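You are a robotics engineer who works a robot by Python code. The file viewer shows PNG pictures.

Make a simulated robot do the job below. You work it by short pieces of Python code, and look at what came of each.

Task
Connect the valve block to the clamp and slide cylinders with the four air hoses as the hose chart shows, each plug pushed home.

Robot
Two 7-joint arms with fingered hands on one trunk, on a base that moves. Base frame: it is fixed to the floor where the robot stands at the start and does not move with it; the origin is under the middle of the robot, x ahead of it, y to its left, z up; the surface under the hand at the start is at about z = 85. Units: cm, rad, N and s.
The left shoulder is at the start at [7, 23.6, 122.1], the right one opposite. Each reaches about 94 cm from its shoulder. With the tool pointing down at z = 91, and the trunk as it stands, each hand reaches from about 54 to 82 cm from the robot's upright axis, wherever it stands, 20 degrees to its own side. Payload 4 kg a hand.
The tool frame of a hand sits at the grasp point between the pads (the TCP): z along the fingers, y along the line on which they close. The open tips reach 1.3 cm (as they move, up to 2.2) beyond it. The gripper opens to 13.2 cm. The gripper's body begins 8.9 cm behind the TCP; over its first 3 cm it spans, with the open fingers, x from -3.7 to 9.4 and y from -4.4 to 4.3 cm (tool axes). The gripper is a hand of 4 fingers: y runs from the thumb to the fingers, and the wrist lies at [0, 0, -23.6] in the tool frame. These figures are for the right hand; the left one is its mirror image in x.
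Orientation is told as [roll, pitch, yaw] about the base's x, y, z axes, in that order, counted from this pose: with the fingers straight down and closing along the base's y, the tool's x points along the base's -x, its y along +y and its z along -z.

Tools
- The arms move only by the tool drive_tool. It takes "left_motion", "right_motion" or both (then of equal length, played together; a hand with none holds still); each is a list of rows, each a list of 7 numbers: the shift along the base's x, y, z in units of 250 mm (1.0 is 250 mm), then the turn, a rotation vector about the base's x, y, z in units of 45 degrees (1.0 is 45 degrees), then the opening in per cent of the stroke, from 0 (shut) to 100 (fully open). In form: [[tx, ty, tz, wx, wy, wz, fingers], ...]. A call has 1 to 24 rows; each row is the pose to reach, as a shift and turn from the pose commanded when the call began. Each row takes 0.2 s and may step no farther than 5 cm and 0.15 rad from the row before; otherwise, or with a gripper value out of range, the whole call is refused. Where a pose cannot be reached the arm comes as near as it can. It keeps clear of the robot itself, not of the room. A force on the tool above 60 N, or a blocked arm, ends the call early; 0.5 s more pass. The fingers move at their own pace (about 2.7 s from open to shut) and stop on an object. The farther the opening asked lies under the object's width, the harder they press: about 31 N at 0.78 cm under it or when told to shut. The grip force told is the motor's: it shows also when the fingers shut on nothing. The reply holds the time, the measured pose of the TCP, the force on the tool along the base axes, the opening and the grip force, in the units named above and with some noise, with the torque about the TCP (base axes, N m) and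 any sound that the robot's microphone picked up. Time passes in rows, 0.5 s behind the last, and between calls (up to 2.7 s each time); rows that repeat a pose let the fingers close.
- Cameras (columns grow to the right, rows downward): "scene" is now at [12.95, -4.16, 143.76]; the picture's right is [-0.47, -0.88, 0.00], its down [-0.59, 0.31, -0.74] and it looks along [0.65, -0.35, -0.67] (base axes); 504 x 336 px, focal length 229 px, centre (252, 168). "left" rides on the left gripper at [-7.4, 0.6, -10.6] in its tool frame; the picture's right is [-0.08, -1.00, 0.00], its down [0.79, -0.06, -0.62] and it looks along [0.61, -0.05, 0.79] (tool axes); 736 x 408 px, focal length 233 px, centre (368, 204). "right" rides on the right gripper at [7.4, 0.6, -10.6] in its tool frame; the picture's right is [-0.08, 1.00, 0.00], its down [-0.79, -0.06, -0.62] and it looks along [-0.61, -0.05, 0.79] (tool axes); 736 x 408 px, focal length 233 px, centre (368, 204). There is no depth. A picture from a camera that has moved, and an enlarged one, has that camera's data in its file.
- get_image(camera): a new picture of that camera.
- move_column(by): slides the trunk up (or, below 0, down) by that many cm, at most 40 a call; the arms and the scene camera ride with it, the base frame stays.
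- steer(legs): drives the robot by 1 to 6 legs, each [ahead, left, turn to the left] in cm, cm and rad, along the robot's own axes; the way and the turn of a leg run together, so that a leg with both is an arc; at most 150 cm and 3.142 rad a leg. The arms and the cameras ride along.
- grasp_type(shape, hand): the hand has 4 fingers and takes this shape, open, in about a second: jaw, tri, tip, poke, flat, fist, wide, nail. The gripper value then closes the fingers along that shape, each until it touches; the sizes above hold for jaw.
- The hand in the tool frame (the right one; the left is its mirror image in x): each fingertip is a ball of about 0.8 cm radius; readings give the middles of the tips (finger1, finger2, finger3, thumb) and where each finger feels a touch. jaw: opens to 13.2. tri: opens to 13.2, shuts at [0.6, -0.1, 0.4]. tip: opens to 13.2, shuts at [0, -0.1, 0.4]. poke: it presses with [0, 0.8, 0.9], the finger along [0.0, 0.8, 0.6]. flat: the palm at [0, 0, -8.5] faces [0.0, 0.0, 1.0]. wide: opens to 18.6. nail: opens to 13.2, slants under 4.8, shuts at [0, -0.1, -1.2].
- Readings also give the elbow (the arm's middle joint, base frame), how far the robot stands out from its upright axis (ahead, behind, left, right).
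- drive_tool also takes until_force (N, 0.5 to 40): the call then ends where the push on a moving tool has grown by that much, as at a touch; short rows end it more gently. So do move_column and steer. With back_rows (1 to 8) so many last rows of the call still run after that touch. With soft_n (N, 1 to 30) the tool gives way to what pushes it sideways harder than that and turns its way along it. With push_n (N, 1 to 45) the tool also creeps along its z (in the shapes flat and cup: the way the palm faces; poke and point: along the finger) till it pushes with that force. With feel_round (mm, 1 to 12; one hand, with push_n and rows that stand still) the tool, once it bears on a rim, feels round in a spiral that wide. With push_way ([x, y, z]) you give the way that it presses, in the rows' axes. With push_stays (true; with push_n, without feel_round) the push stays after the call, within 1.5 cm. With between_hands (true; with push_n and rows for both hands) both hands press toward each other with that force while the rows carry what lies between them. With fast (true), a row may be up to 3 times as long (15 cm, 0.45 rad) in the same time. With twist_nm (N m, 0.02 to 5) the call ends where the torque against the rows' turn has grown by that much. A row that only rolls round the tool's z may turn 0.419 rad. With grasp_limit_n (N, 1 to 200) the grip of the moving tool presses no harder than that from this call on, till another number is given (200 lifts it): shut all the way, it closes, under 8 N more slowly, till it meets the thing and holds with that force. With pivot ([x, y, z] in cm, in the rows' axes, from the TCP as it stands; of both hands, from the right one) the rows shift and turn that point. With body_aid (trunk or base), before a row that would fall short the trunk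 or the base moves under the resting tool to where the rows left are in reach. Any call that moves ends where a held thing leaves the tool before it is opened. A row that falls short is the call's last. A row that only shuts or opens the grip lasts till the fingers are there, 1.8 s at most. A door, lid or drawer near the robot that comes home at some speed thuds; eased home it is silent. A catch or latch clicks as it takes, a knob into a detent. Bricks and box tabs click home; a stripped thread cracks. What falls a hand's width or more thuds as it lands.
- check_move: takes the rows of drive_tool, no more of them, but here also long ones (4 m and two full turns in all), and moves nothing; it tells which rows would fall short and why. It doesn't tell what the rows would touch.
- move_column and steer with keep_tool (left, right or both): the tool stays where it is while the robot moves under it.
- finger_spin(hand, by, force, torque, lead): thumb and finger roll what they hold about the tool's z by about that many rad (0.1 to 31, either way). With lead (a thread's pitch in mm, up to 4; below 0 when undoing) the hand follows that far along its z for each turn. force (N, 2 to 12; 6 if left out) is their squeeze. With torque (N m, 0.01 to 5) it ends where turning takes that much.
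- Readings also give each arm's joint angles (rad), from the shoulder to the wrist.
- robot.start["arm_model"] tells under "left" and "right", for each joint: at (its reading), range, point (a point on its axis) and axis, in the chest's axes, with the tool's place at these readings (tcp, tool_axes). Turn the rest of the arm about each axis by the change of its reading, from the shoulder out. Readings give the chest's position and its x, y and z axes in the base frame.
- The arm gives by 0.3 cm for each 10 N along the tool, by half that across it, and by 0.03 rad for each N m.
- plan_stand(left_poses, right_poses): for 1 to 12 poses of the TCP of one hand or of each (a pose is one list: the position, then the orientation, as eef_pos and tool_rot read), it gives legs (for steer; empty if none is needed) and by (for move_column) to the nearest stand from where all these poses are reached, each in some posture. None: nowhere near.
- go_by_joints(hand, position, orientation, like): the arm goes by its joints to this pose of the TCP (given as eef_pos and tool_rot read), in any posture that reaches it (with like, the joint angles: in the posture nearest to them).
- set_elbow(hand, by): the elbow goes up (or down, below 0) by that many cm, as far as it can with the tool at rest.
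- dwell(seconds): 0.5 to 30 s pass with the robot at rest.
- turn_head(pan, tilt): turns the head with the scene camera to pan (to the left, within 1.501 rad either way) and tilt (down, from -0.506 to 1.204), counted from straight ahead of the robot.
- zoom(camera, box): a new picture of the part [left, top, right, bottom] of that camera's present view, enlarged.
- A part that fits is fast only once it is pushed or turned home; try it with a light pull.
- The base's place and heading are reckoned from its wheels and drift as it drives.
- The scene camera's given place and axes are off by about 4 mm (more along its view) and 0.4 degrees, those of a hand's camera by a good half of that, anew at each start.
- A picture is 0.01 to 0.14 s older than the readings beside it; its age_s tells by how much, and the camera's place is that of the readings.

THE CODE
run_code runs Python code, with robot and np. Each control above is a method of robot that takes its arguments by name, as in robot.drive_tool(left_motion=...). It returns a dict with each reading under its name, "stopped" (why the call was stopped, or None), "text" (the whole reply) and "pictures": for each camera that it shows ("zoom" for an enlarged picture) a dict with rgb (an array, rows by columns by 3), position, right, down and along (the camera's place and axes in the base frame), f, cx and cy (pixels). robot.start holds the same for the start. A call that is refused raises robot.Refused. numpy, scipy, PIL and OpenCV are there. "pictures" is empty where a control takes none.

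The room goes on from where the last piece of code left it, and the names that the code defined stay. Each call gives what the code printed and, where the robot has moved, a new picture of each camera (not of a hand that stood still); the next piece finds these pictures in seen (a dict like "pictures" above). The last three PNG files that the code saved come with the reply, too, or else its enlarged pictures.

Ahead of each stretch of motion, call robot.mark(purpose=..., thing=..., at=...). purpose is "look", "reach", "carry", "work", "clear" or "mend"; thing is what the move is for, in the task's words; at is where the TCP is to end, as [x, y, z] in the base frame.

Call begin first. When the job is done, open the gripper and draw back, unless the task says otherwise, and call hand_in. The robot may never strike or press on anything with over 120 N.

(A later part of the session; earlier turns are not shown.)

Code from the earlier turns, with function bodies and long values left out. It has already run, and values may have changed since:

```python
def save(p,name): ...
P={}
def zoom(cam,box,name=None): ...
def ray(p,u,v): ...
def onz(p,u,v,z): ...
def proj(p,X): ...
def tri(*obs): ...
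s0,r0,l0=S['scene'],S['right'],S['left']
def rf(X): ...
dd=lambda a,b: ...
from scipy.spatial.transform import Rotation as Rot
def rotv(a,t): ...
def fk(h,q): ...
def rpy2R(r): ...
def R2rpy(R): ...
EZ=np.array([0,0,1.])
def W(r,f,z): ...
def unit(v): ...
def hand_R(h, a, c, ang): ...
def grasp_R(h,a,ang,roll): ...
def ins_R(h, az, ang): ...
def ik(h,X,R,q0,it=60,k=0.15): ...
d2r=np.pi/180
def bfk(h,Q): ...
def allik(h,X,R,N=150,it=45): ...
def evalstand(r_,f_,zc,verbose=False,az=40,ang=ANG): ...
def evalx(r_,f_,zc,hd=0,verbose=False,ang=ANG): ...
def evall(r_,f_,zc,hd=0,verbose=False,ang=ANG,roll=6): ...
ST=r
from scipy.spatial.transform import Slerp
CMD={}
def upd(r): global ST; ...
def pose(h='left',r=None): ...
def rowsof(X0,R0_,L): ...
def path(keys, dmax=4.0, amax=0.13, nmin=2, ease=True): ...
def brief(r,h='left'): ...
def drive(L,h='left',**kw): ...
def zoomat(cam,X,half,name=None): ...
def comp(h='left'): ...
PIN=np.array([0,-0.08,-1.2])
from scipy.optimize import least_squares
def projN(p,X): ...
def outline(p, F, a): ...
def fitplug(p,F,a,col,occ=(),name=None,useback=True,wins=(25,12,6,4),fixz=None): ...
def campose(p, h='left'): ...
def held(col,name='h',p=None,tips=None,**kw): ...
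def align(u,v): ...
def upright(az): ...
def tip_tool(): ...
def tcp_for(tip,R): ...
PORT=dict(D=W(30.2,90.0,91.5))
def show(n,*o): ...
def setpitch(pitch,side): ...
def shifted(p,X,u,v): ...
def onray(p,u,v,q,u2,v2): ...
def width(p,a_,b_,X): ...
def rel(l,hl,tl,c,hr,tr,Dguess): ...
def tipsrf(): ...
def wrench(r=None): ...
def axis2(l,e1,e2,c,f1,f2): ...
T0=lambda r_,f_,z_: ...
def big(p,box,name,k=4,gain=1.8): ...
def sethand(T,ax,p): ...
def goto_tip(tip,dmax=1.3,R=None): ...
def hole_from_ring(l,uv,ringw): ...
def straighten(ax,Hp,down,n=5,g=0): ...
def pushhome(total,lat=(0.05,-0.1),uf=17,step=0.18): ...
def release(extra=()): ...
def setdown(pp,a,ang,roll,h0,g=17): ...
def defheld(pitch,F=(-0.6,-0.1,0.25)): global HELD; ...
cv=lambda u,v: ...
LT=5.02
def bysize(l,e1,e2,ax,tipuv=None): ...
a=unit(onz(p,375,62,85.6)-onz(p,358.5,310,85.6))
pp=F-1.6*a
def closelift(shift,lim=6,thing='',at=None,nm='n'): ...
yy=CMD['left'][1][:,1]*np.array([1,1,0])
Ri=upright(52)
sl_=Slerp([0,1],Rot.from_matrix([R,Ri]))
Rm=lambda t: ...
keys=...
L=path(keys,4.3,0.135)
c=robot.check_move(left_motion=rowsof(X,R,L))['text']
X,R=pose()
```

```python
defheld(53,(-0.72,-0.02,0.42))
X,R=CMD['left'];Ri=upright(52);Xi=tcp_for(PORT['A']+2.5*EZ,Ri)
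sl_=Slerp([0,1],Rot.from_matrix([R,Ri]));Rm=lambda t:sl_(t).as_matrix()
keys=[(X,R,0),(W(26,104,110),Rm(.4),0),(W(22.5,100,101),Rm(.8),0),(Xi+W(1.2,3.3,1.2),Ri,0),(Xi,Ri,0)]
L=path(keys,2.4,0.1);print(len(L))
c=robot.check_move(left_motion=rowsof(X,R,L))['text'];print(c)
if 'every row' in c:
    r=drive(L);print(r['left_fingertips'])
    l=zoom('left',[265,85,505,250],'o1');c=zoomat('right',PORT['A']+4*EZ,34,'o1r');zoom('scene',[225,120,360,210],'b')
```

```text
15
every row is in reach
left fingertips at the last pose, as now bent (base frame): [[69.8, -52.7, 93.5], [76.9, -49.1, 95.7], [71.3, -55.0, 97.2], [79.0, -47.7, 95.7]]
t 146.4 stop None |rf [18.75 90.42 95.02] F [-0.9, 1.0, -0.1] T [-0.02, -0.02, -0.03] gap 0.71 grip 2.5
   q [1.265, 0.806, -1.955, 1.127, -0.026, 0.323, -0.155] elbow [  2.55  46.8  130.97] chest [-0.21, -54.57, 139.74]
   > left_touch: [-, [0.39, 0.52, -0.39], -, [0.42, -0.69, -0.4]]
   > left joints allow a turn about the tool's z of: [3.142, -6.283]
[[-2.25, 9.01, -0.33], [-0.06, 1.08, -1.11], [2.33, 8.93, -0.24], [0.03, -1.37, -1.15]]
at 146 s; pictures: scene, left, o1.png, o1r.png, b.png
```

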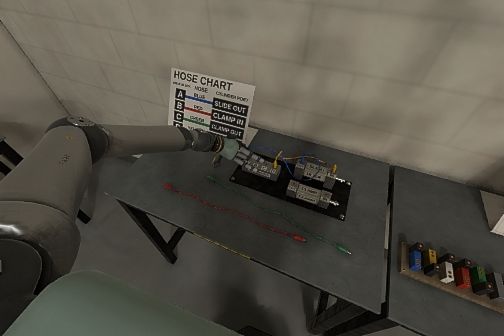

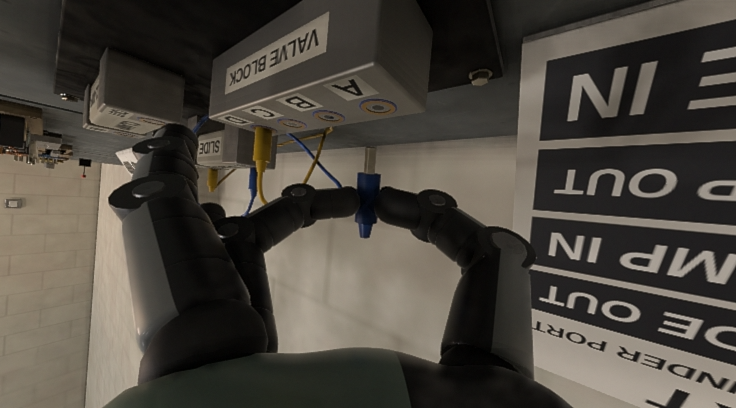

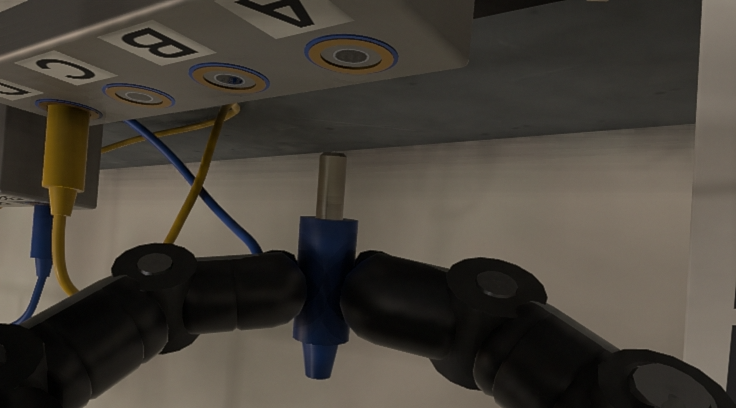

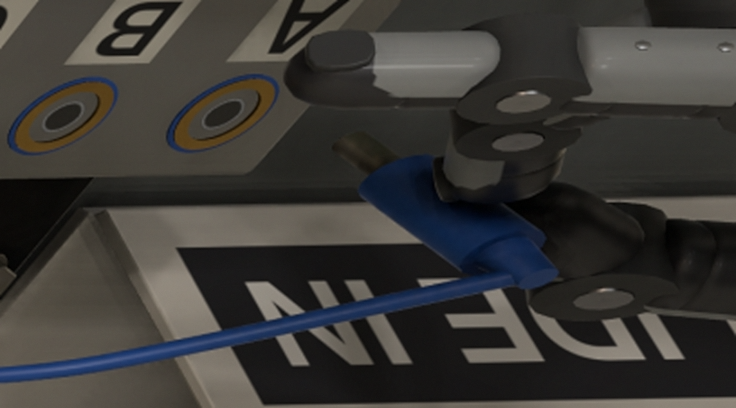

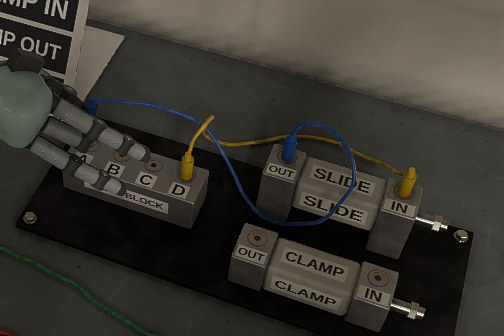

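```python
def measure(l,hole,ring,tip,cone,e1,e2,c,hr,tr,cr,edge=None):
    ax=axis2(l,tip,cone,c,*(edge or (tr,cr)))
    X,R=campose(l);at=R.T@-ax;print('pitch %.1f side %.1f'%(np.degrees(np.arctan2(-at[0],at[2])),np.degrees(np.arcsin(at[1]))))
    Hs=hole_from_ring(l,hole,np.hypot(ring[1][0]-ring[0][0],ring[1][1]-ring[0][1]));print('hole',rf(Hs))
    T1=bysize(l,e1,e2,ax,tip);print('by size',rf(T1-Hs))
    c2=shifted(c,Hs,*hr);o,d=ray(l,*tip)
    if tr is not None: s=least_squares(lambda t:proj(c2,o+d*t[0])-tr,[13.])
    else: s=least_squares(lambda t:proj(c2,o+d*t[0]+LT*ax)-cr,[13.])
    T2=o+d*s.x[0];print('by right',rf(T2-Hs),s.fun)
    return Hs,(T1+T2)/2,ax
Hs,T,ax=measure(l,(351,56),((304,52),(399,57)),(333,155),(317.5,375),(300,217),(358,221),c,(223,113),(349,147),(538,279))
```

```text
up axis rfz [0.076, 0.138, 0.988] tilt 9.038037989450391
pitch 62.0 side -0.2
hole [18.55 90.44 90.47]
by size [ 0.04 -0.3   2.25]
by right [-0.12 -0.52  2.31] [-3.04 -7.22]
at 146 s; pictures: none, as the robot has not moved
```

```python
PORT['A']=Hs.copy();sethand(T,ax,l)
r=drive(goto_tip(Hs+0.5*EZ,1.0))
l=zoomat('left',Hs+2.2*EZ,100,'o2');c=zoomat('right',Hs+2.2*EZ,30,'o2r')
```

```text
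t 147.8 stop None |rf [18.35 90.7  93.39] F [-0.3, -0.6, -0.4] T [0.0, 0.0, 0.0] gap 0.71 grip 2.7
   q [1.1, 0.777, -1.873, 1.002, 0.199, 0.401, -0.187] elbow [  3.43  45.66 126.57] chest [-0.19, -54.58, 139.74]
   > left_touch: [-, [0.45, 0.46, -0.36], -, [0.38, -0.71, -0.46]]
   > left joints allow a turn about the tool's z of: [3.316, -6.283]
at 148 s; pictures: scene, left, o2.png, o2r.png
```

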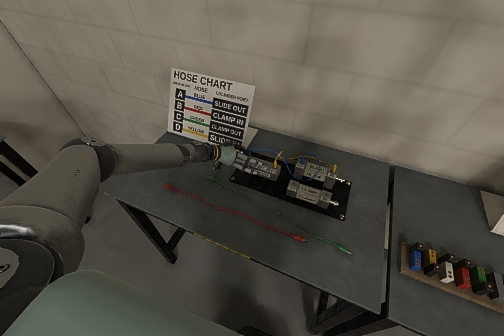

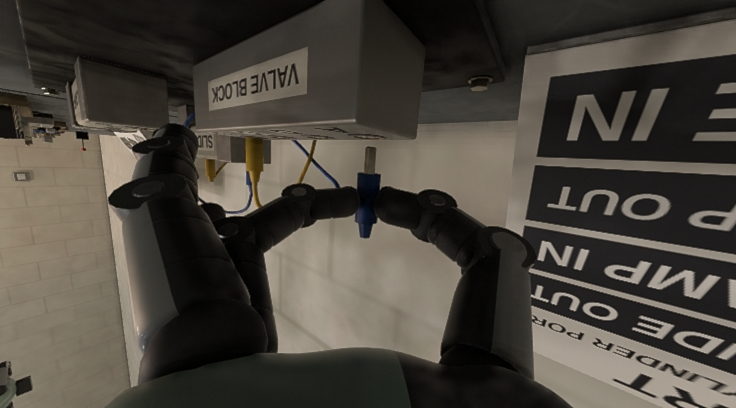

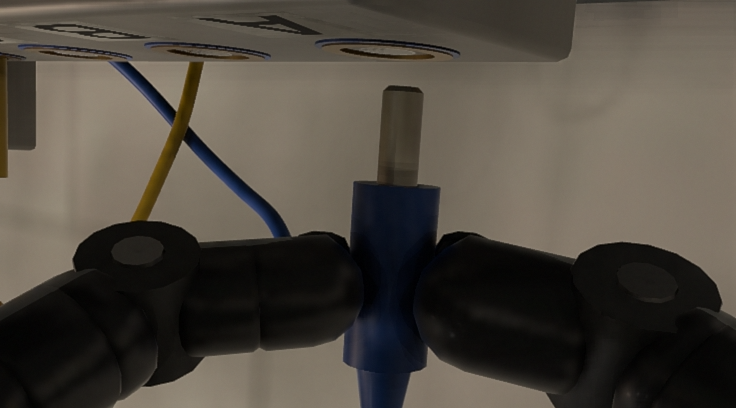

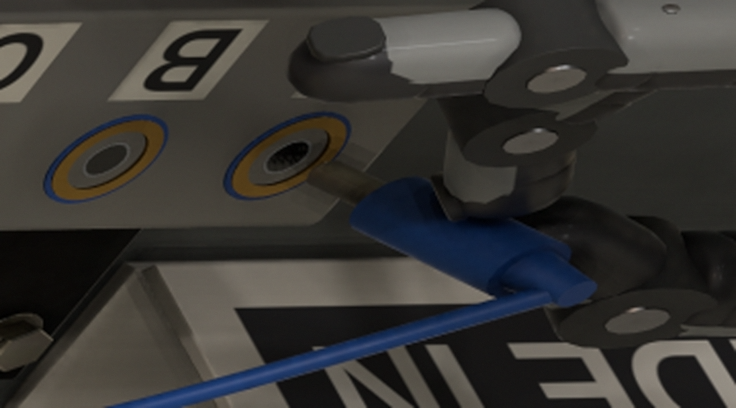

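```python
Hs,T,ax=measure(l,(387,49),((315,43),(460,53)),(402.5,87),(385,367),(354,181),(440,187),c,(288,157),(323,171),(577,292))
```

```text
up axis rfz [0.0, 0.012, 1.0] tilt 0.6720516913622834
pitch 62.6 side 0.3
hole [18.55 90.67 90.44]
by size [-0.17  0.21  0.51]
by right [-0.27  0.07  0.52] [0.24 0.43]
at 148 s; pictures: none, as the robot has not moved
```

```python
X,R=CMD['left'];Xs=pose()[0].copy();X=X+W(0.19,-0.11,0)
robot.mark(purpose='work',thing='blue hose plug into valve port A',at=(X-1.9*EZ).tolist())
r=drive([(X-0.1*EZ,R,0),(X-0.2*EZ,R,0)]+[(X-dz*EZ,R,0) for dz in np.arange(0.3,1.05,0.1)],until_force=2.2);wrench()
print(rf(pose()[0]-Xs))
l=zoomat('left',Hs+2.2*EZ,100,'o3');c=zoomat('right',Hs+2.2*EZ,30,'o3r')
```

```text
t 150.2 stop None |rf [18.85 90.7  92.38] F [-0.2, 0.7, 1.5] T [0.01, 0.02, -0.03] gap 0.74 grip 3.4
   q [1.079, 0.757, -1.866, 0.976, 0.208, 0.405, -0.188] elbow [  4.2   45.69 126.19] chest [-0.23, -54.59, 139.74]
   > left_touch: [-, [0.44, 0.48, -0.45], -, [0.33, -0.7, -0.26]]
   > left joints allow a turn about the tool's z of: [3.316, -6.283]
   F rfz [-0.59 -0.43  1.5 ] T at pinch [-0.01 -0.01 -0.03] pinch [18.12 89.99 92.9 ]
[ 0.5  -0.   -1.01]
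at 150 s; pictures: scene, left, o3.png, o3r.png
```

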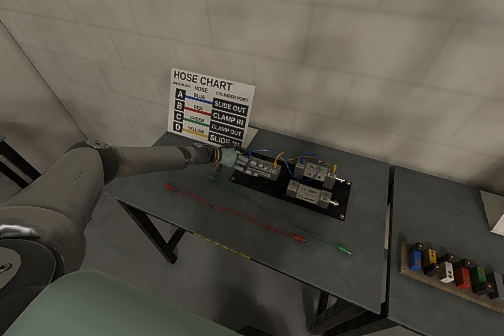

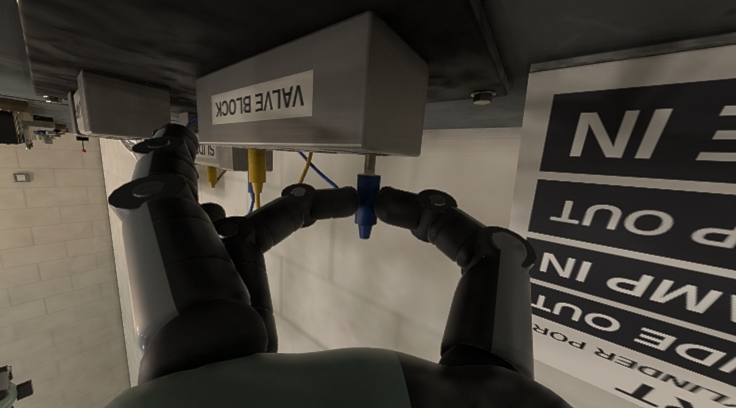

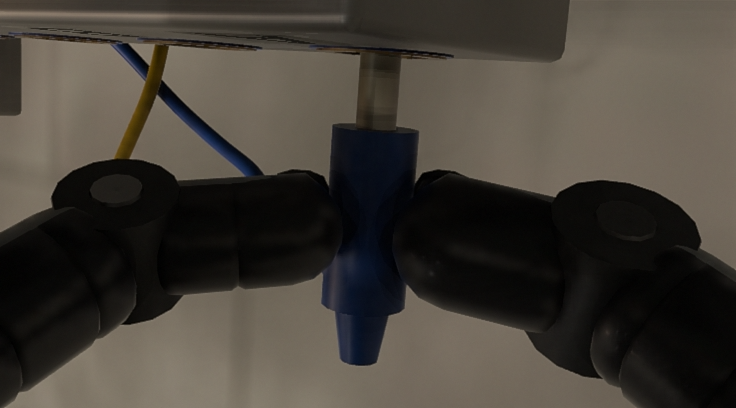

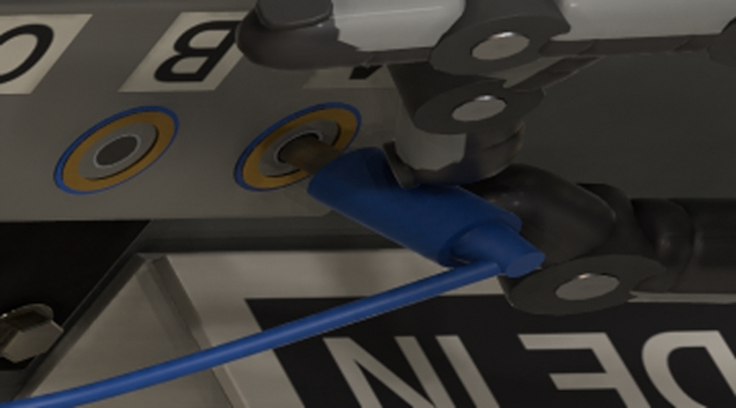

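```python
X,R=CMD['left'];Xs=pose()[0].copy();away=W(np.cos(52*d2r),np.sin(52*d2r),0)
r=drive([(X,R,0),(X,R,0)]+[(X-dz*EZ,R,0) for dz in (0.1,0.2,0.3,0.38)],grasp_limit_n=10);wrench()
print(rf(pose()[0]-Xs),r['left_fingertips'])
l=zoomat('left',Hs+2.2*EZ,100,'o4');c=zoomat('right',Hs+2.2*EZ,30,'o4r')
```

```text
t 151.9 stop None |rf [18.68 90.66 91.95] F [0.1, -0.6, 1.6] T [0.01, -0.03, 0.0] gap 0.69 grip 4.7
   q [1.068, 0.747, -1.862, 0.955, 0.213, 0.414, -0.188] elbow [  4.22  46.03 125.71] chest [-0.24, -54.59, 139.74]
   > left_touch: [-, [0.51, 0.43, -0.51], -, [0.44, -0.79, -0.25]]
   > left joints allow a turn about the tool's z of: [3.316, -6.283]
   F rfz [0.53 0.3  1.6 ] T at pinch [ 0.04  0.   -0.  ] pinch [17.89 89.97 92.5 ]
[-0.17 -0.04 -0.43] [[-2.33, 8.37, 0.03], [-0.01, 0.95, -1.18], [2.26, 8.16, 0.08], [0.03, -1.37, -1.15]]
at 152 s; pictures: scene, left, o4.png, o4r.png
```

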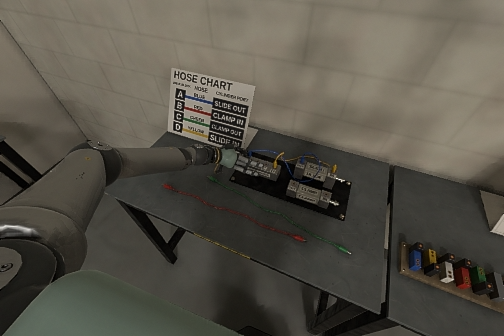

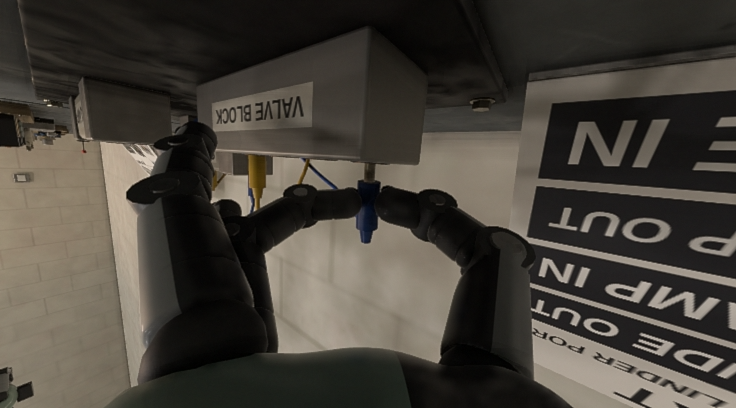

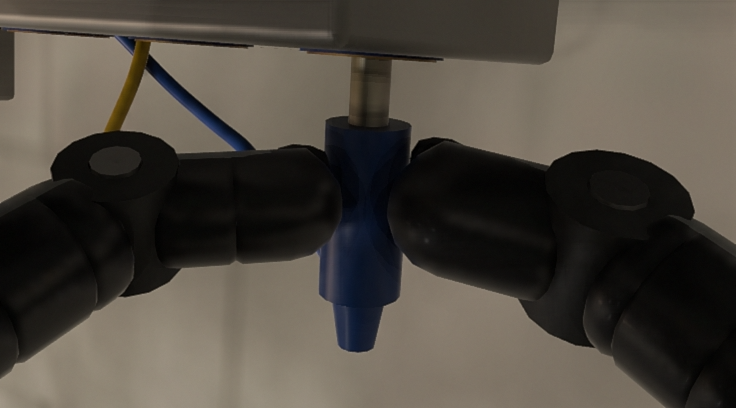

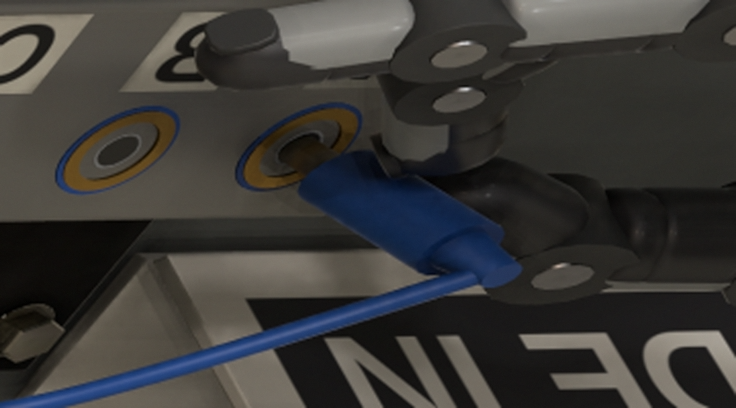

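```python
ax=axis2(l,(371,57),(355.5,349),c,(299,147),(502,275))
def regrip(Hs,ax,dlean=0,h=2.95,g=13.5,bias=0.0):
    X,R=CMD['left'];Xm,Rm_=pose();off=X-Xm
    q=Hs+ax*h/ax[2]
    hy=unit(Rm_[:,1]*np.array([1,1,0]));aw=unit(Rm_[:,2]*np.array([1,1,0]))
    q=q-hy*((q-Hs)@hy)-0.08*hy+bias*aw
    Q=rotv(hy,dlean*d2r)
    if (Q@Rm_)[2,2]>Rm_[2,2]: Q=Q.T
    Pc=np.array([0,-0.15,-1.22]);m0=Xm+Rm_@Pc;print('pinch move',rf(q-m0))
    rv=Rot.from_matrix(Q).as_rotvec();L=[(X,R,g)]
    for s in (.4,.8,1):
        Qs=Rot.from_rotvec(rv*s).as_matrix();L.append((m0+s*(q-m0)-Qs@Rm_@Pc+off,Qs@R,g))
    return L
r=drive(regrip(Hs,ax,12,bias=0.05));wrench()
l=zoomat('left',Hs+2.4*EZ,100,'o5');c=zoomat('right',Hs+2.2*EZ,30,'o5r')
```

```text
up axis rfz [0.05, 0.1, 0.994] tilt 6.392231881887612
pinch move [0.81 1.13 0.87]
t 154.0 stop None |rf [19.42 91.69 92.49] F [0.1, 0.9, 0.3] T [0.0, -0.01, 0.0] gap 1.79 grip 0.0
   q [1.265, 0.714, -2.014, 1.023, -0.024, 0.318, -0.127] elbow [  4.86  48.57 129.85] chest [-0.19, -54.61, 139.75]
   > left joints allow a turn about the tool's z of: [3.316, -6.283]
   F rfz [-0.88 -0.22  0.3 ] T at pinch [0.01 0.01 0.  ] pinch [18.83 91.04 93.29]
at 154 s; pictures: scene, left, o5.png, o5r.png
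```

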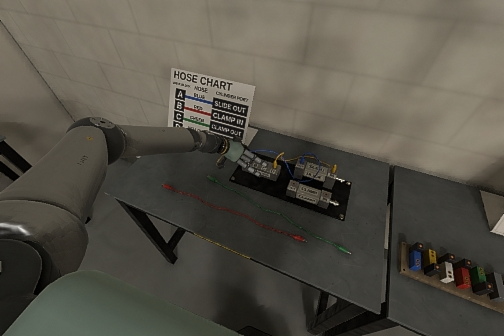

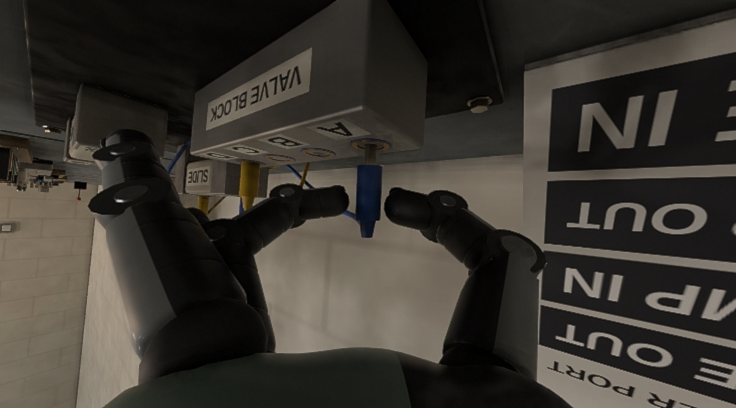

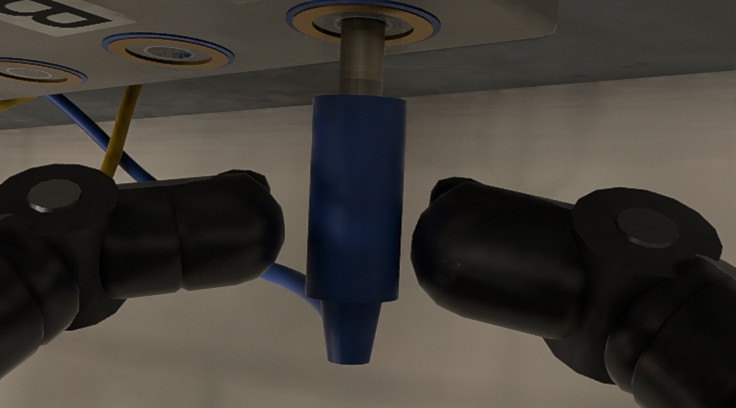

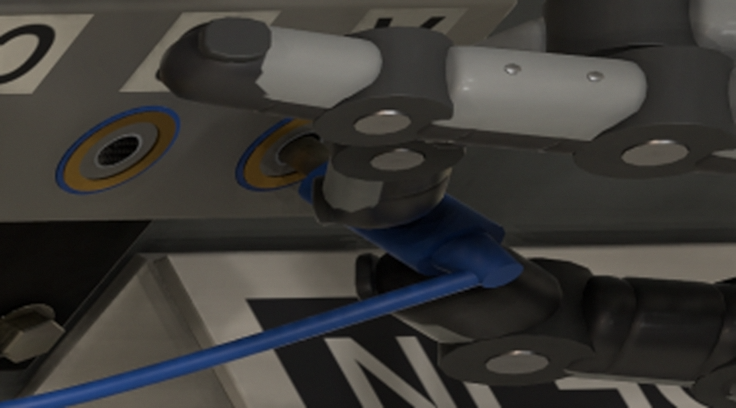

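```python
X,R=CMD['left']
r=drive([(X,R,0)]*2,grasp_limit_n=28);wrench()
l=zoomat('left',Hs+2.4*EZ,100,'o6');c=zoomat('right',Hs+2.2*EZ,30,'o6r')
```

```text
t 155.5 stop None |rf [19.43 91.73 92.51] F [0.5, 0.3, -0.8] T [-0.02, 0.02, -0.01] gap 0.72 grip 27.8
   q [1.265, 0.712, -2.014, 1.021, -0.024, 0.319, -0.126] elbow [  4.86  48.57 129.85] chest [-0.19, -54.6, 139.75]
   > left_touch: [-, [-0.09, 0.59, -1.25], -, [-0.01, -0.58, -1.44]]
   > left joints allow a turn about the tool's z of: [3.316, -6.283]
   F rfz [0.26 0.22 0.03] T at pinch [-0.01 -0.03 -0.01] pinch [18.73 91.01 93.37]
at 155 s; pictures: scene, left, o6.png, o6r.png
```

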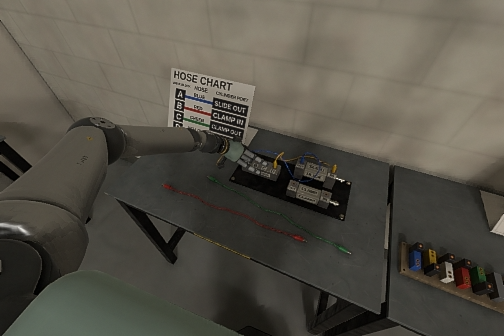

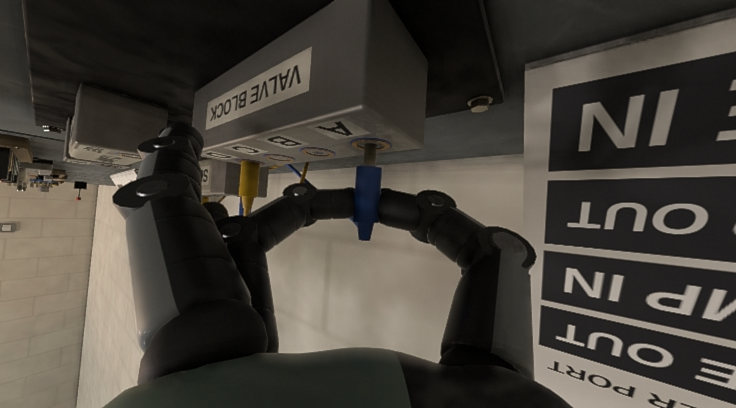

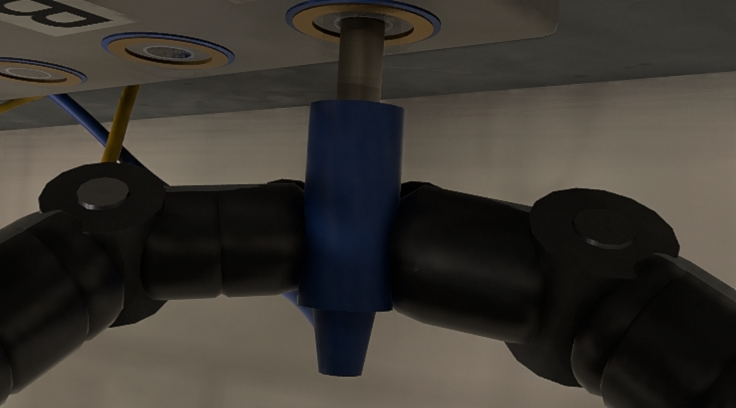

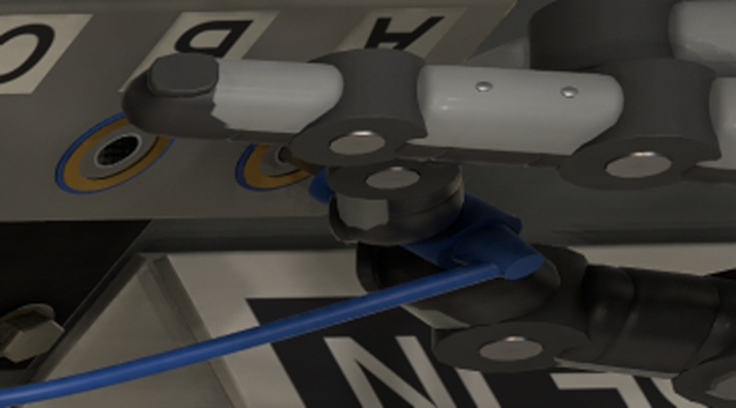

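```python
ax=axis2(l,(362,24),(339.5,374),c,(299,147),(522,266))
r=drive(straighten(ax,Hs-0.2*EZ,0.45,4),until_force=8);wrench();print(tipsrf())
if abs(r['left_ft_force'][2])<8:
    r=pushhome(1.98,lat=(0.05,-0.1),uf=15)
l=zoomat('left',Hs+1.8*EZ,100,'o7');c=zoomat('right',Hs+2.2*EZ,30,'o7r')
```

```text
up axis rfz [0.035, 0.041, 0.999] tilt 3.0833980143924182
t 156.6 stop None |rf [19.38 91.63 92.41] F [1.5, -0.3, 3.7] T [0.04, 0.0, -0.03] gap 0.73 grip 28.1
   q [1.222, 0.719, -1.988, 1.002, 0.04, 0.339, -0.134] elbow [  4.97  48.03 129.11] chest [-0.06, -54.72, 139.64]
   > left_touch: [-, [-0.1, 0.58, -1.36], -, [0.03, -0.61, -1.35]]
   > left joints allow a turn about the tool's z of: [3.316, -6.283]
   F rfz [-0.25  1.51  3.7 ] T at pinch [ 0.03  0.01 -0.02] pinch [18.65 90.89 93.22]
[array([24.9 , 86.08, 90.34]), array([19.59, 90.27, 93.13]), array([26.82, 88.08, 94.02]), array([17.71, 91.51, 93.3 ])]
t 158.9 stop None |rf [19.45 91.67 91.39] F [1.5, -1.6, 15.8] T [0.18, 0.17, 0.01] gap 0.87 grip 28.1
   q [1.187, 0.691, -1.976, 0.948, 0.061, 0.356, -0.14] elbow [  5.57  48.32 127.85] chest [-0.43, -54.67, 139.68]
   > left_touch: [-, [-0.07, 0.55, -1.42], -, [-0.14, -0.59, -1.64]]
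   > left joints allow a turn about the tool's z of: [3.316, -6.283]
   > heard: snap
   F rfz [ 0.97  1.97 15.8 ] T at pinch [-0.07 -0.02  0.02] pinch [18.68 90.81 92.22]
[ 0.06  0.03 -1.02] [array([24.96, 86.12, 89.28]), array([19.54, 90.21, 92.16]), array([26.73, 88.29, 92.96]), array([17.82, 91.4 , 92.28])]
at 159 s; pictures: scene, left, o7.png, o7r.png
```

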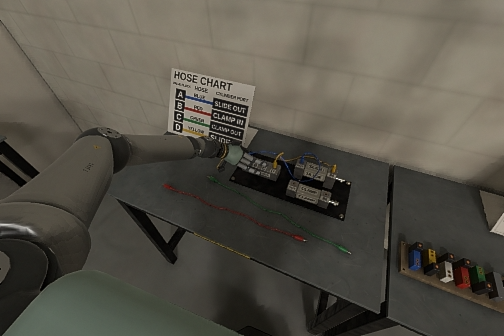

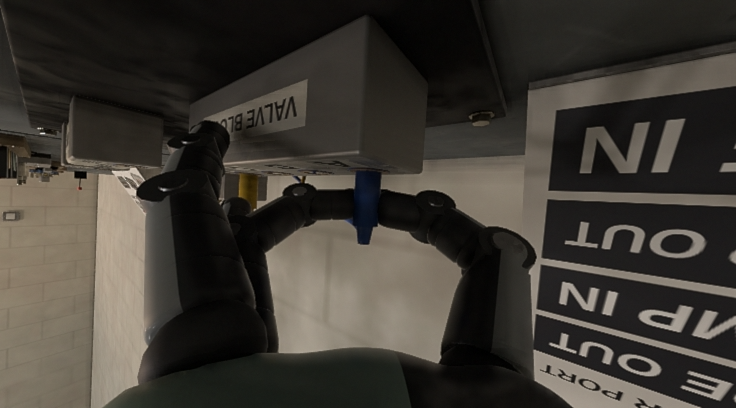

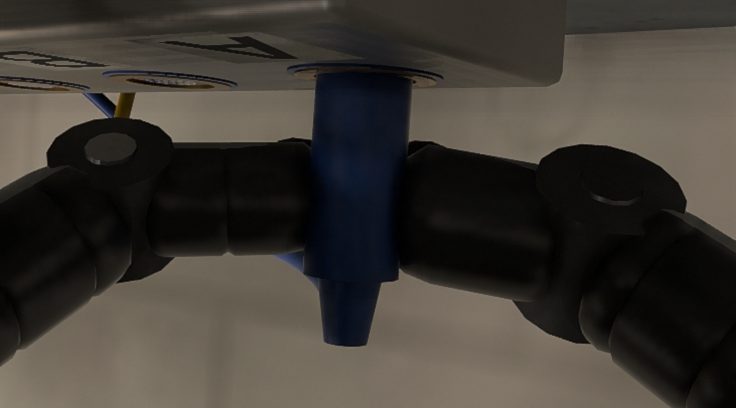

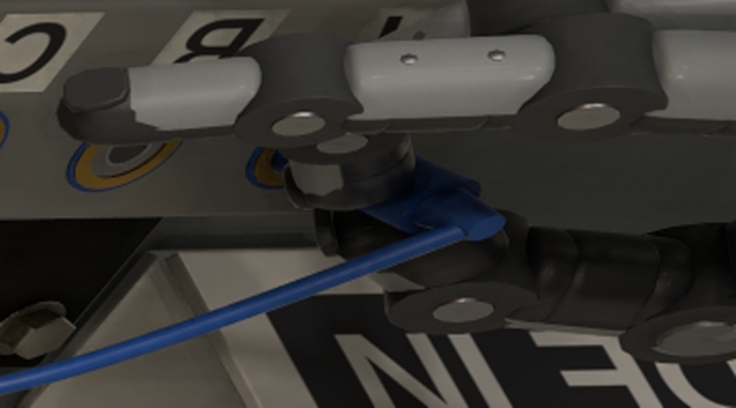

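```python
def release(thing,g=18):
    X,R=CMD['left'];Xm,_=pose();z=R[:,2]
    robot.mark(purpose='clear',thing=thing,at=(Xm-4*z+4*EZ).tolist())
    return drive([(Xm-0.2*EZ,R,0),(Xm-0.1*EZ,R,g),(Xm-0.8*z+0.7*EZ,R,g),(Xm-2.3*z+2.1*EZ,R,g),(Xm-4*z+4*EZ,R,g)])
r=release('blue hose plug in valve port A')
a=unit(W(-0.995,0.1,0));pp=W(7.6,78.1,85.6)
X,R=CMD['left'];Rg=grasp_R('left',a,42*d2r,7*d2r)
sl_=Slerp([0,1],Rot.from_matrix([R,Rg]));Rm=lambda t:sl_(t).as_matrix()
Xh=pp-Rg@PIN-1.2*a+4.8*EZ
L=path([(X,R,18),(W(12.5,82.5,99.5),Rm(.4),18),(W(9.5,79,95),Rm(.82),18),(Xh,Rg,18)],3,0.135);print(len(L))
c=robot.check_move(left_motion=rowsof(X,R,L))['text'];print(c)
robot.mark(purpose='reach',thing='green hose plug',at=(pp+0.55*EZ-Rg@PIN).tolist())
if 'every row' in c:
    r=drive(L);print(tipsrf());p=zoomat('left',pp,100,'p1');zoom('scene',[150,150,270,230],'b')
```

```text
t 160.4 stop None |rf [17.4  89.07 97.56] F [-0.2, 0.1, 0.1] T [0.02, -0.01, 0.0] gap 2.15 grip 0.1
   q [1.335, 0.894, -1.988, 1.251, -0.047, 0.279, -0.171] elbow [  0.31  44.77 132.91] chest [-0.19, -54.51, 139.64]
   > left joints allow a turn about the tool's z of: [3.142, -6.283]
16
every row is in reach
left fingertips at the last pose, as now bent (base frame): [[62.1, -29.6, 92.6], [68.0, -34.6, 90.3], [60.6, -32.2, 89.0], [71.5, -36.5, 90.0]]
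t 164.1 stop None |rf [ 7.93 77.84 89.41] F [0.5, 0.1, 0.3] T [0.03, -0.01, 0.01] gap 2.39 grip 0.0
   q [1.302, 0.07, -2.414, 0.642, -1.347, -0.187, -0.988] elbow [ 24.61  56.46 128.25] chest [-0.11, -54.82, 139.75]
   > left joints allow a turn about the tool's z of: [1.92, -6.283]
[array([ 6.3 , 68.14, 93.05]), array([ 8.57, 75.92, 90.41]), array([ 9.35, 67.41, 89.69]), array([ 9.11, 79.99, 90.04])]
at 164 s; pictures: scene, left, p1.png, b.png
```

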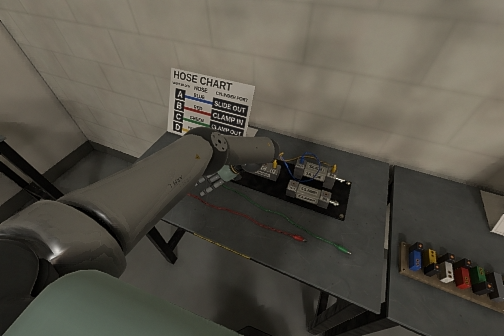

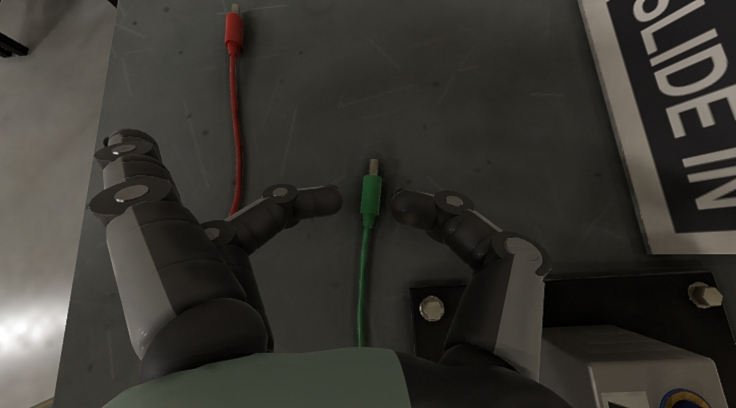

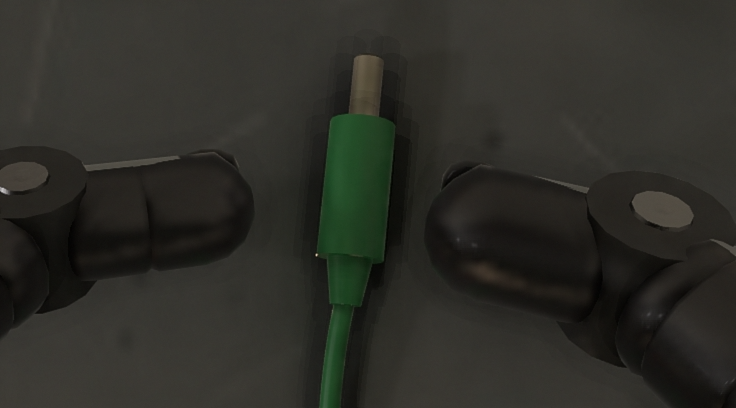

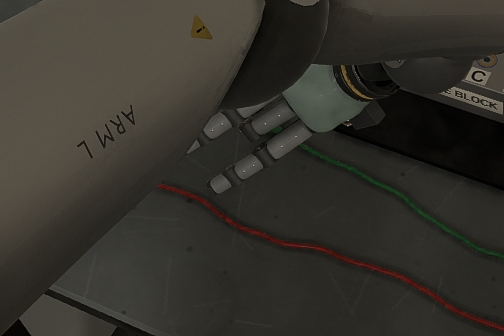

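```python
p=P['p1'];F=onz(p,363,121,85.6);a=unit(onz(p,368,59,85.6)-onz(p,345,304,85.6));print(rf(F),rf(a))
pl=seen['left'];b=P['b']
print([rf(onz(pl,*uv,85.2)) for uv in ((240,180),(234,213),(236,6),(233,55))])
print([rf(onz(b,*uv,85.2)) for uv in ((165,187),(200,199),(230,222),(270,238),(320,247))])
pp=F-1.6*a;Rg=grasp_R('left',a,42*d2r,6.8*d2r);Xg=pp+0.55*EZ-Rg@PIN
print(rf(Xg+Rg@np.array([2.29,10.05,-1.0])))
```

```text
[ 5.92 78.09 85.6 ] [-0.99  0.14  0.  ]
[array([ 5.41, 67.85, 85.2 ]), array([ 7.96, 67.53, 85.2 ]), array([-10.89,  66.62,  85.2 ]), array([-5.81, 66.64, 85.2 ])]
[array([ 3.66, 68.08, 85.2 ]), array([ 7.41, 68.29, 85.2 ]), array([11.31, 67.3 , 85.2 ]), array([15.52, 67.34, 85.2 ]), array([20.09, 68.38, 85.2 ])]
[ 7.42 67.5  85.53]
at 164 s; pictures: none, as the robot has not moved
```

```python
SP=np.array(ST['left_fingertips'][2]);cp=comp()
def gR(roll): 
    Rg=grasp_R('left',a,42*d2r,0);Q=rotv(a,roll*d2r)
    if (Q@Rg)[2,1]*np.sign(roll)<0: Q=Q.T
    return Q@Rg
Rg=gR(7.0);Xg=pp+0.58*EZ-Rg@PIN-0.05*Rg[:,1];Sf=Xg+Rg@SP;print(rf(Sf))
hy=unit(Rg[:,1]*np.array([1,1,0]));Sf[2]=85.83
L=[]
for roll,dy,dz in ((4,-0.9,2.6),(1.5,-1.6,1.2),(0.5,-1.7,0.3),(0.5,-1.5,0.03),(0.5,-0.7,0),(1,0.15,0),(2.5,0.1,0),(4.5,0,0),(6.3,0,0)):
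    Rr=gR(roll);L.append((Sf+dy*hy+dz*EZ-Rr@SP+cp,Rr,17))
r=drive(L);print(tipsrf())
X,R=CMD['left'];Rr=gR(6.9)
r=drive([(X+R@SP-Rr@SP,Rr,17)]*4,push_n=4,push_way=[0,0,-1]);print(tipsrf())
p=zoomat('left',pp,85,'p2');zoom('scene',[150,150,270,230],'b')
```

```text
[ 7.58 67.39 85.8 ]
t 166.4 stop None |rf [ 6.63 77.78 85.45] F [0.3, 0.0, 1.6] T [0.06, 0.18, 0.01] gap 2.38 grip 0.1
   q [1.157, 0.091, -2.194, 0.452, -1.267, -0.41, -1.196] elbow [ 24.7   54.77 124.04] chest [0.05, -54.88, 139.88]
   > left_touch: [-, -, [2.78, 10.2, -0.8], -]
   > left joints allow a turn about the tool's z of: [1.92, -6.283]
[array([ 4.54, 68.15, 89.03]), array([ 7.19, 75.83, 86.44]), array([ 7.53, 67.22, 85.68]), array([ 7.91, 79.81, 86.12])]
t 167.7 stop None |rf [ 6.75 77.82 85.49] F [-0.1, 0.0, 3.5] T [0.02, 0.13, 0.03] gap 2.34 grip 0.0
   q [1.145, 0.07, -2.196, 0.401, -1.262, -0.394, -1.225] elbow [ 25.35  54.62 123.9 ] chest [0.01, -54.86, 139.89]
   > left_touch: [-, -, [2.71, 10.26, -0.82], [0.52, -2.18, -0.38]]
   > left joints allow a turn about the tool's z of: [1.92, -6.283]
[array([ 4.73, 68.2 , 89.13]), array([ 7.32, 75.88, 86.49]), array([ 7.71, 67.27, 85.78]), array([ 8.  , 79.77, 86.2 ])]
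at 168 s; pictures: scene, left, p2.png, b.png
```

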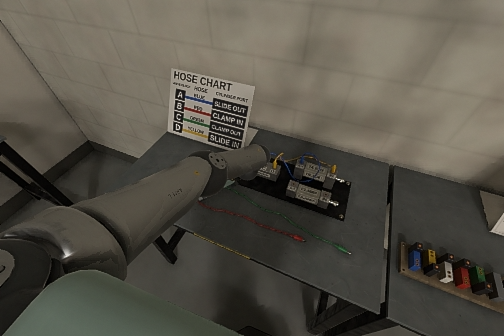

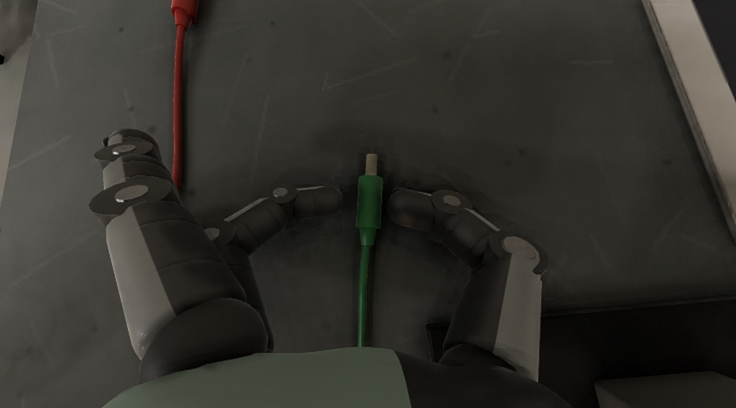

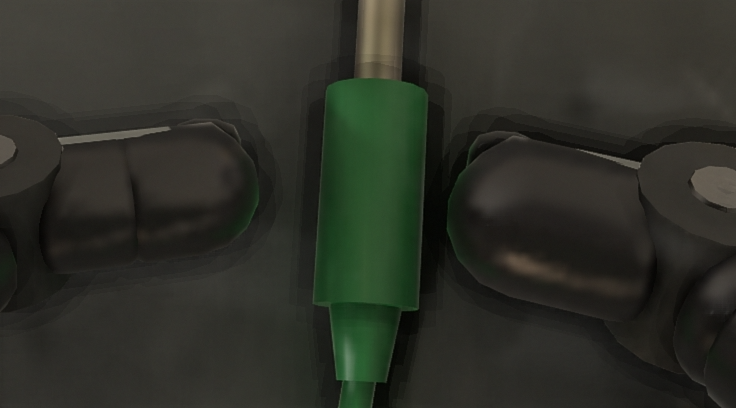

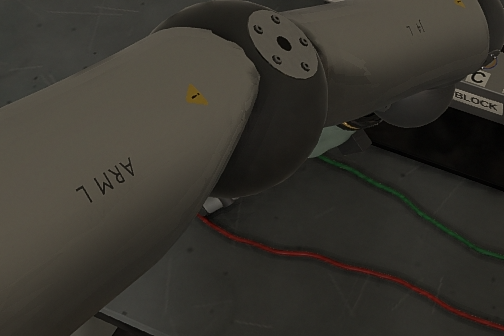

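```python
PORT['C']=W(26.15,90.7,90.47);PORT['B']=W(22.35,90.69,90.46)
r=closelift(-0.08*a,6,'green hose plug to valve port C',(PORT['C']+EZ).tolist(),'p')
```

```text
t 169.6 stop None |rf [ 6.82 77.74 85.31] F [-1.8, -0.5, 5.4] T [0.08, 0.36, 0.0] gap 0.93 grip 6.0
   q [1.138, 0.059, -2.196, 0.374, -1.262, -0.387, -1.243] elbow [ 25.35  54.66 123.68] chest [-0.21, -54.91, 139.84]
   > left_touch: [-, [0.13, 0.69, -0.73], [2.81, 10.0, -0.66], [0.17, -0.67, -0.64]]
   > left joints allow a turn about the tool's z of: [1.92, -6.283]
[[-2.27, 8.25, 0.3], [-0.04, 1.06, -1.26], [2.3, 10.16, -1.11], [0.02, -1.42, -1.3]] [array([ 3.95, 70.05, 87.74]), array([ 7.58, 76.67, 86.3 ]), array([ 7.72, 67.31, 85.53]), array([ 8. , 79.1, 86. ])]
2.48
t 170.9 stop None |rf [ 6.68 77.83 89.39] F [0.0, 1.0, -0.3] T [-0.01, 0.02, -0.01] gap 0.85 grip 3.7
   q [1.271, 0.185, -2.157, 0.696, -1.374, -0.454, -1.094] elbow [ 21.11  56.02 128.1 ] chest [-0.07, -54.68, 139.86]
   > left_touch: [-, [0.17, 0.65, -0.74], -, [0.18, -0.75, -0.68]]
   > left joints allow a turn about the tool's z of: [2.094, -6.283]
[[-2.3, 8.83, -0.14], [-0.04, 1.06, -1.26], [2.33, 9.04, -0.33], [0.02, -1.42, -1.3]]
at 171 s; pictures: scene, left, p3.png, p4.png
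```

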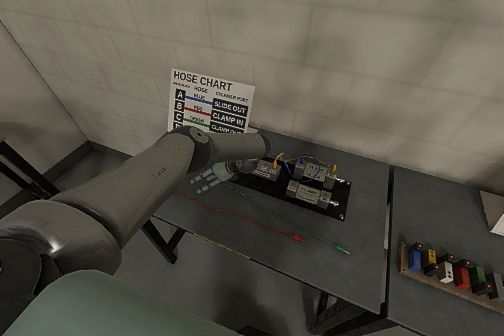

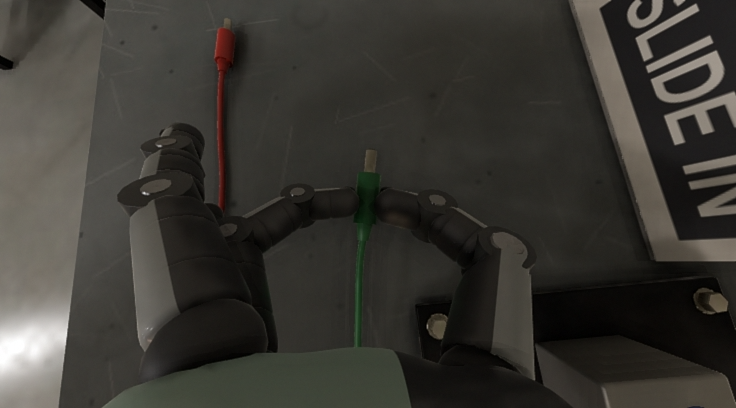

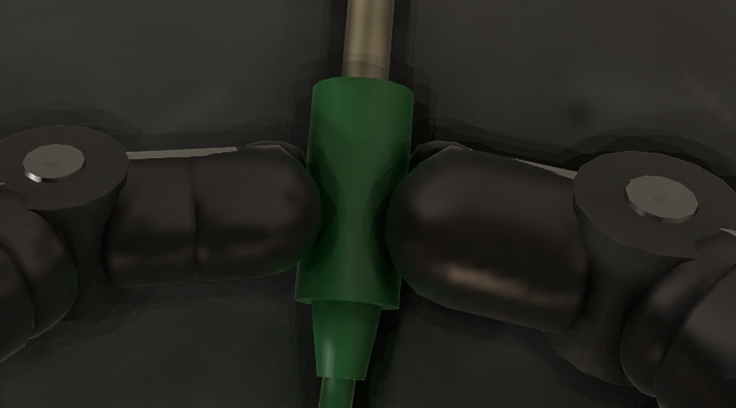

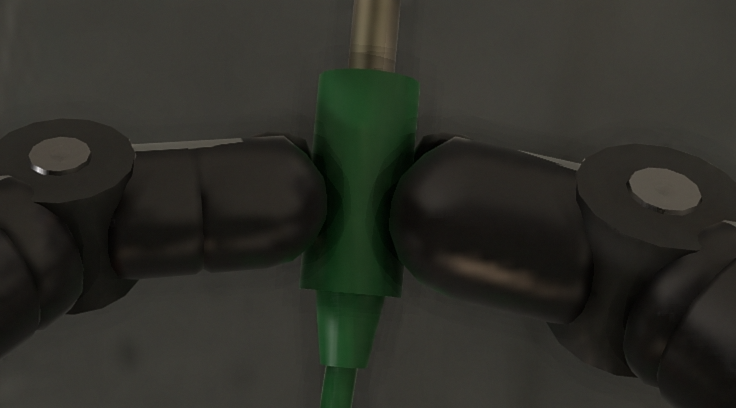

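```python
def segdist(p0,p1,q0,q1):
    s=np.linspace(0,1,25)[:,None];return np.linalg.norm((p0+s*(p1-p0))[:,None]-(q0+s*(q1-q0))[None],axis=2).min()
CAPS=dict(thD=((0,-1.5,-1.25),(0,-3.3,-1.9),.95),thM=((0,-3.3,-1.9),(0,-5.5,-4.4),1.25),thP=((0,-5.5,-4.4),(0,-3,-9.5),1.35),
 fD=((0,1.1,-1.1),(0,3.3,-1.7),.85),fM=((0,3.3,-1.7),(0,5.2,-4.4),1.1),fP=((0,5.2,-4.4),(0,3.2,-9.3),1.15),
 s1=((-2.3,8.6,0),(-2.3,3.2,-9.3),1.15),s1o=((-2.3,10.2,-1),(-2.3,3.2,-9.3),1.15),s3=((2.3,8.6,0),(2.3,3.2,-9.3),1.15),palm=((0,0,-12),(0,0,-20),4.5),cam=((-7.4,.6,-10.8),(-5,.6,-14),2.0))
def clear(port,az,psi,others):
    R=ins_R('left',az*d2r,psi*d2r);X=port+1.65*EZ-R@PIN;out=[]
    for n in others:
        best=(9,'')
        for k,(p0,p1,rr) in CAPS.items():
            p0=X+R@np.array(p0);p1=X+R@np.array(p1)
            d=min(segdist(p0,p1,PORT[n],PORT[n]+2.3*EZ)-.65,segdist(p0,p1,PORT[n]+2.3*EZ,PORT[n]+3.5*EZ)-.35)-rr
            if d<best[0]:best=(round(d,2),k)
        out.append((n,*best))
    return out
for az in (30,35,40,45,50):
    print('C',az,clear(PORT['C'],az,50,'AD'),clear(PORT['C'],az,58,'AD'))
for az in (15,20,25,30,35,40):
    print('B',az,clear(PORT['B'],az,50,'AC'),clear(PORT['B'],az,58,'AC'))
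```

```text
C 30 [('A', np.float64(1.21), 'thP'), ('D', np.float64(1.8), 'fD')] [('A', np.float64(0.29), 'thP'), ('D', np.float64(1.79), 'fD')]
C 35 [('A', np.float64(0.98), 'thP'), ('D', np.float64(1.68), 'fD')] [('A', np.float64(0.13), 'thP'), ('D', np.float64(1.68), 'fD')]
C 40 [('A', np.float64(0.78), 'thP'), ('D', np.float64(1.54), 'fD')] [('A', np.float64(0.01), 'thP'), ('D', np.float64(1.55), 'fD')]
C 45 [('A', np.float64(0.59), 'thP'), ('D', np.float64(1.37), 'fD')] [('A', np.float64(-0.06), 'thP'), ('D', np.float64(1.39), 'fD')]
C 50 [('A', np.float64(0.42), 'thP'), ('D', np.float64(1.13), 'fM')] [('A', np.float64(-0.1), 'thP'), ('D', np.float64(1.17), 'fM')]
B 15 [('A', np.float64(2.01), 'palm'), ('C', np.float64(2.1), 'fD')] [('A', np.float64(1.85), 'palm'), ('C', np.float64(2.09), 'fD')]
B 20 [('A', np.float64(1.87), 'thM'), ('C', np.float64(2.0), 'fD')] [('A', np.float64(1.8), 'thM'), ('C', np.float64(1.99), 'fD')]
B 25 [('A', np.float64(1.58), 'thM'), ('C', np.float64(1.9), 'fD')] [('A', np.float64(1.51), 'thM'), ('C', np.float64(1.89), 'fD')]
B 30 [('A', np.float64(1.28), 'thM'), ('C', np.float64(1.8), 'fD')] [('A', np.float64(1.2), 'thM'), ('C', np.float64(1.79), 'fD')]
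B 35 [('A', np.float64(0.98), 'thM'), ('C', np.float64(1.68), 'fD')] [('A', np.float64(0.88), 'thM'), ('C', np.float64(1.68), 'fD')]
B 40 [('A', np.float64(0.66), 'thM'), ('C', np.float64(1.54), 'fD')] [('A', np.float64(0.56), 'thM'), ('C', np.float64(1.54), 'fD')]
at 171 s; pictures: none, as the robot has not moved
```

```python
defheld(47,(-0.65,-0.05,0.3))
Ri=upright(28);Xi=tcp_for(PORT['C']+2.5*EZ,Ri)
X,R=CMD['left'];sl_=Slerp([0,1],Rot.from_matrix([R,Ri]));Rm=lambda t:sl_(t).as_matrix()
keys=[(X,R,0),(W(9.5,78.5,96),Rm(.2),0),(W(17,82,102.5),Rm(.6),0),(Xi+W(-1.5,-2,5),Rm(.95),0),(Xi,Ri,0)]
L=path(keys,2.6,0.11);print(len(L))
c=robot.check_move(left_motion=rowsof(X,R,L))['text'];print(c)
if 'every row' in c:
    r=drive(L);print(r['left_fingertips'])
    l=zoom('left',[265,85,505,250],'q1');c=zoomat('right',PORT['C']+4*EZ,34,'q1r');zoom('scene',[225,130,385,270],'b')
```

```text
19
every row is in reach
left fingertips at the last pose, as now bent (base frame): [[66.8, -55.9, 93.6], [74.6, -55.7, 95.8], [67.0, -59.0, 97.0], [77.0, -55.3, 95.8]]
t 172.8 stop stopped in row 8 (left hand): the held thing left the tool; the commanded pose is now the measured one |rf [11.76 79.61 99.21] F [0.6, -0.5, 0.0] T [-0.02, 0.01, 0.03] gap 0.01 grip 3.9
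   q [1.578, 0.545, -1.951, 1.157, -1.34, -0.098, -0.949] elbow [  9.6   53.76 138.71] chest [-0.05, -54.76, 139.79]
   > left joints allow a turn about the tool's z of: [2.269, -4.014]
   > heard: thud
   > stopped in row 8 (left hand): the held thing left the tool; the commanded pose is now the measured one
[[-2.39, 10.22, -1.16], [0.01, 0.73, -1.06], [2.3, 10.2, -1.19], [-0.03, -0.87, -1.15]]
at 173 s; pictures: scene, left, q1.png, q1r.png, b.png
```

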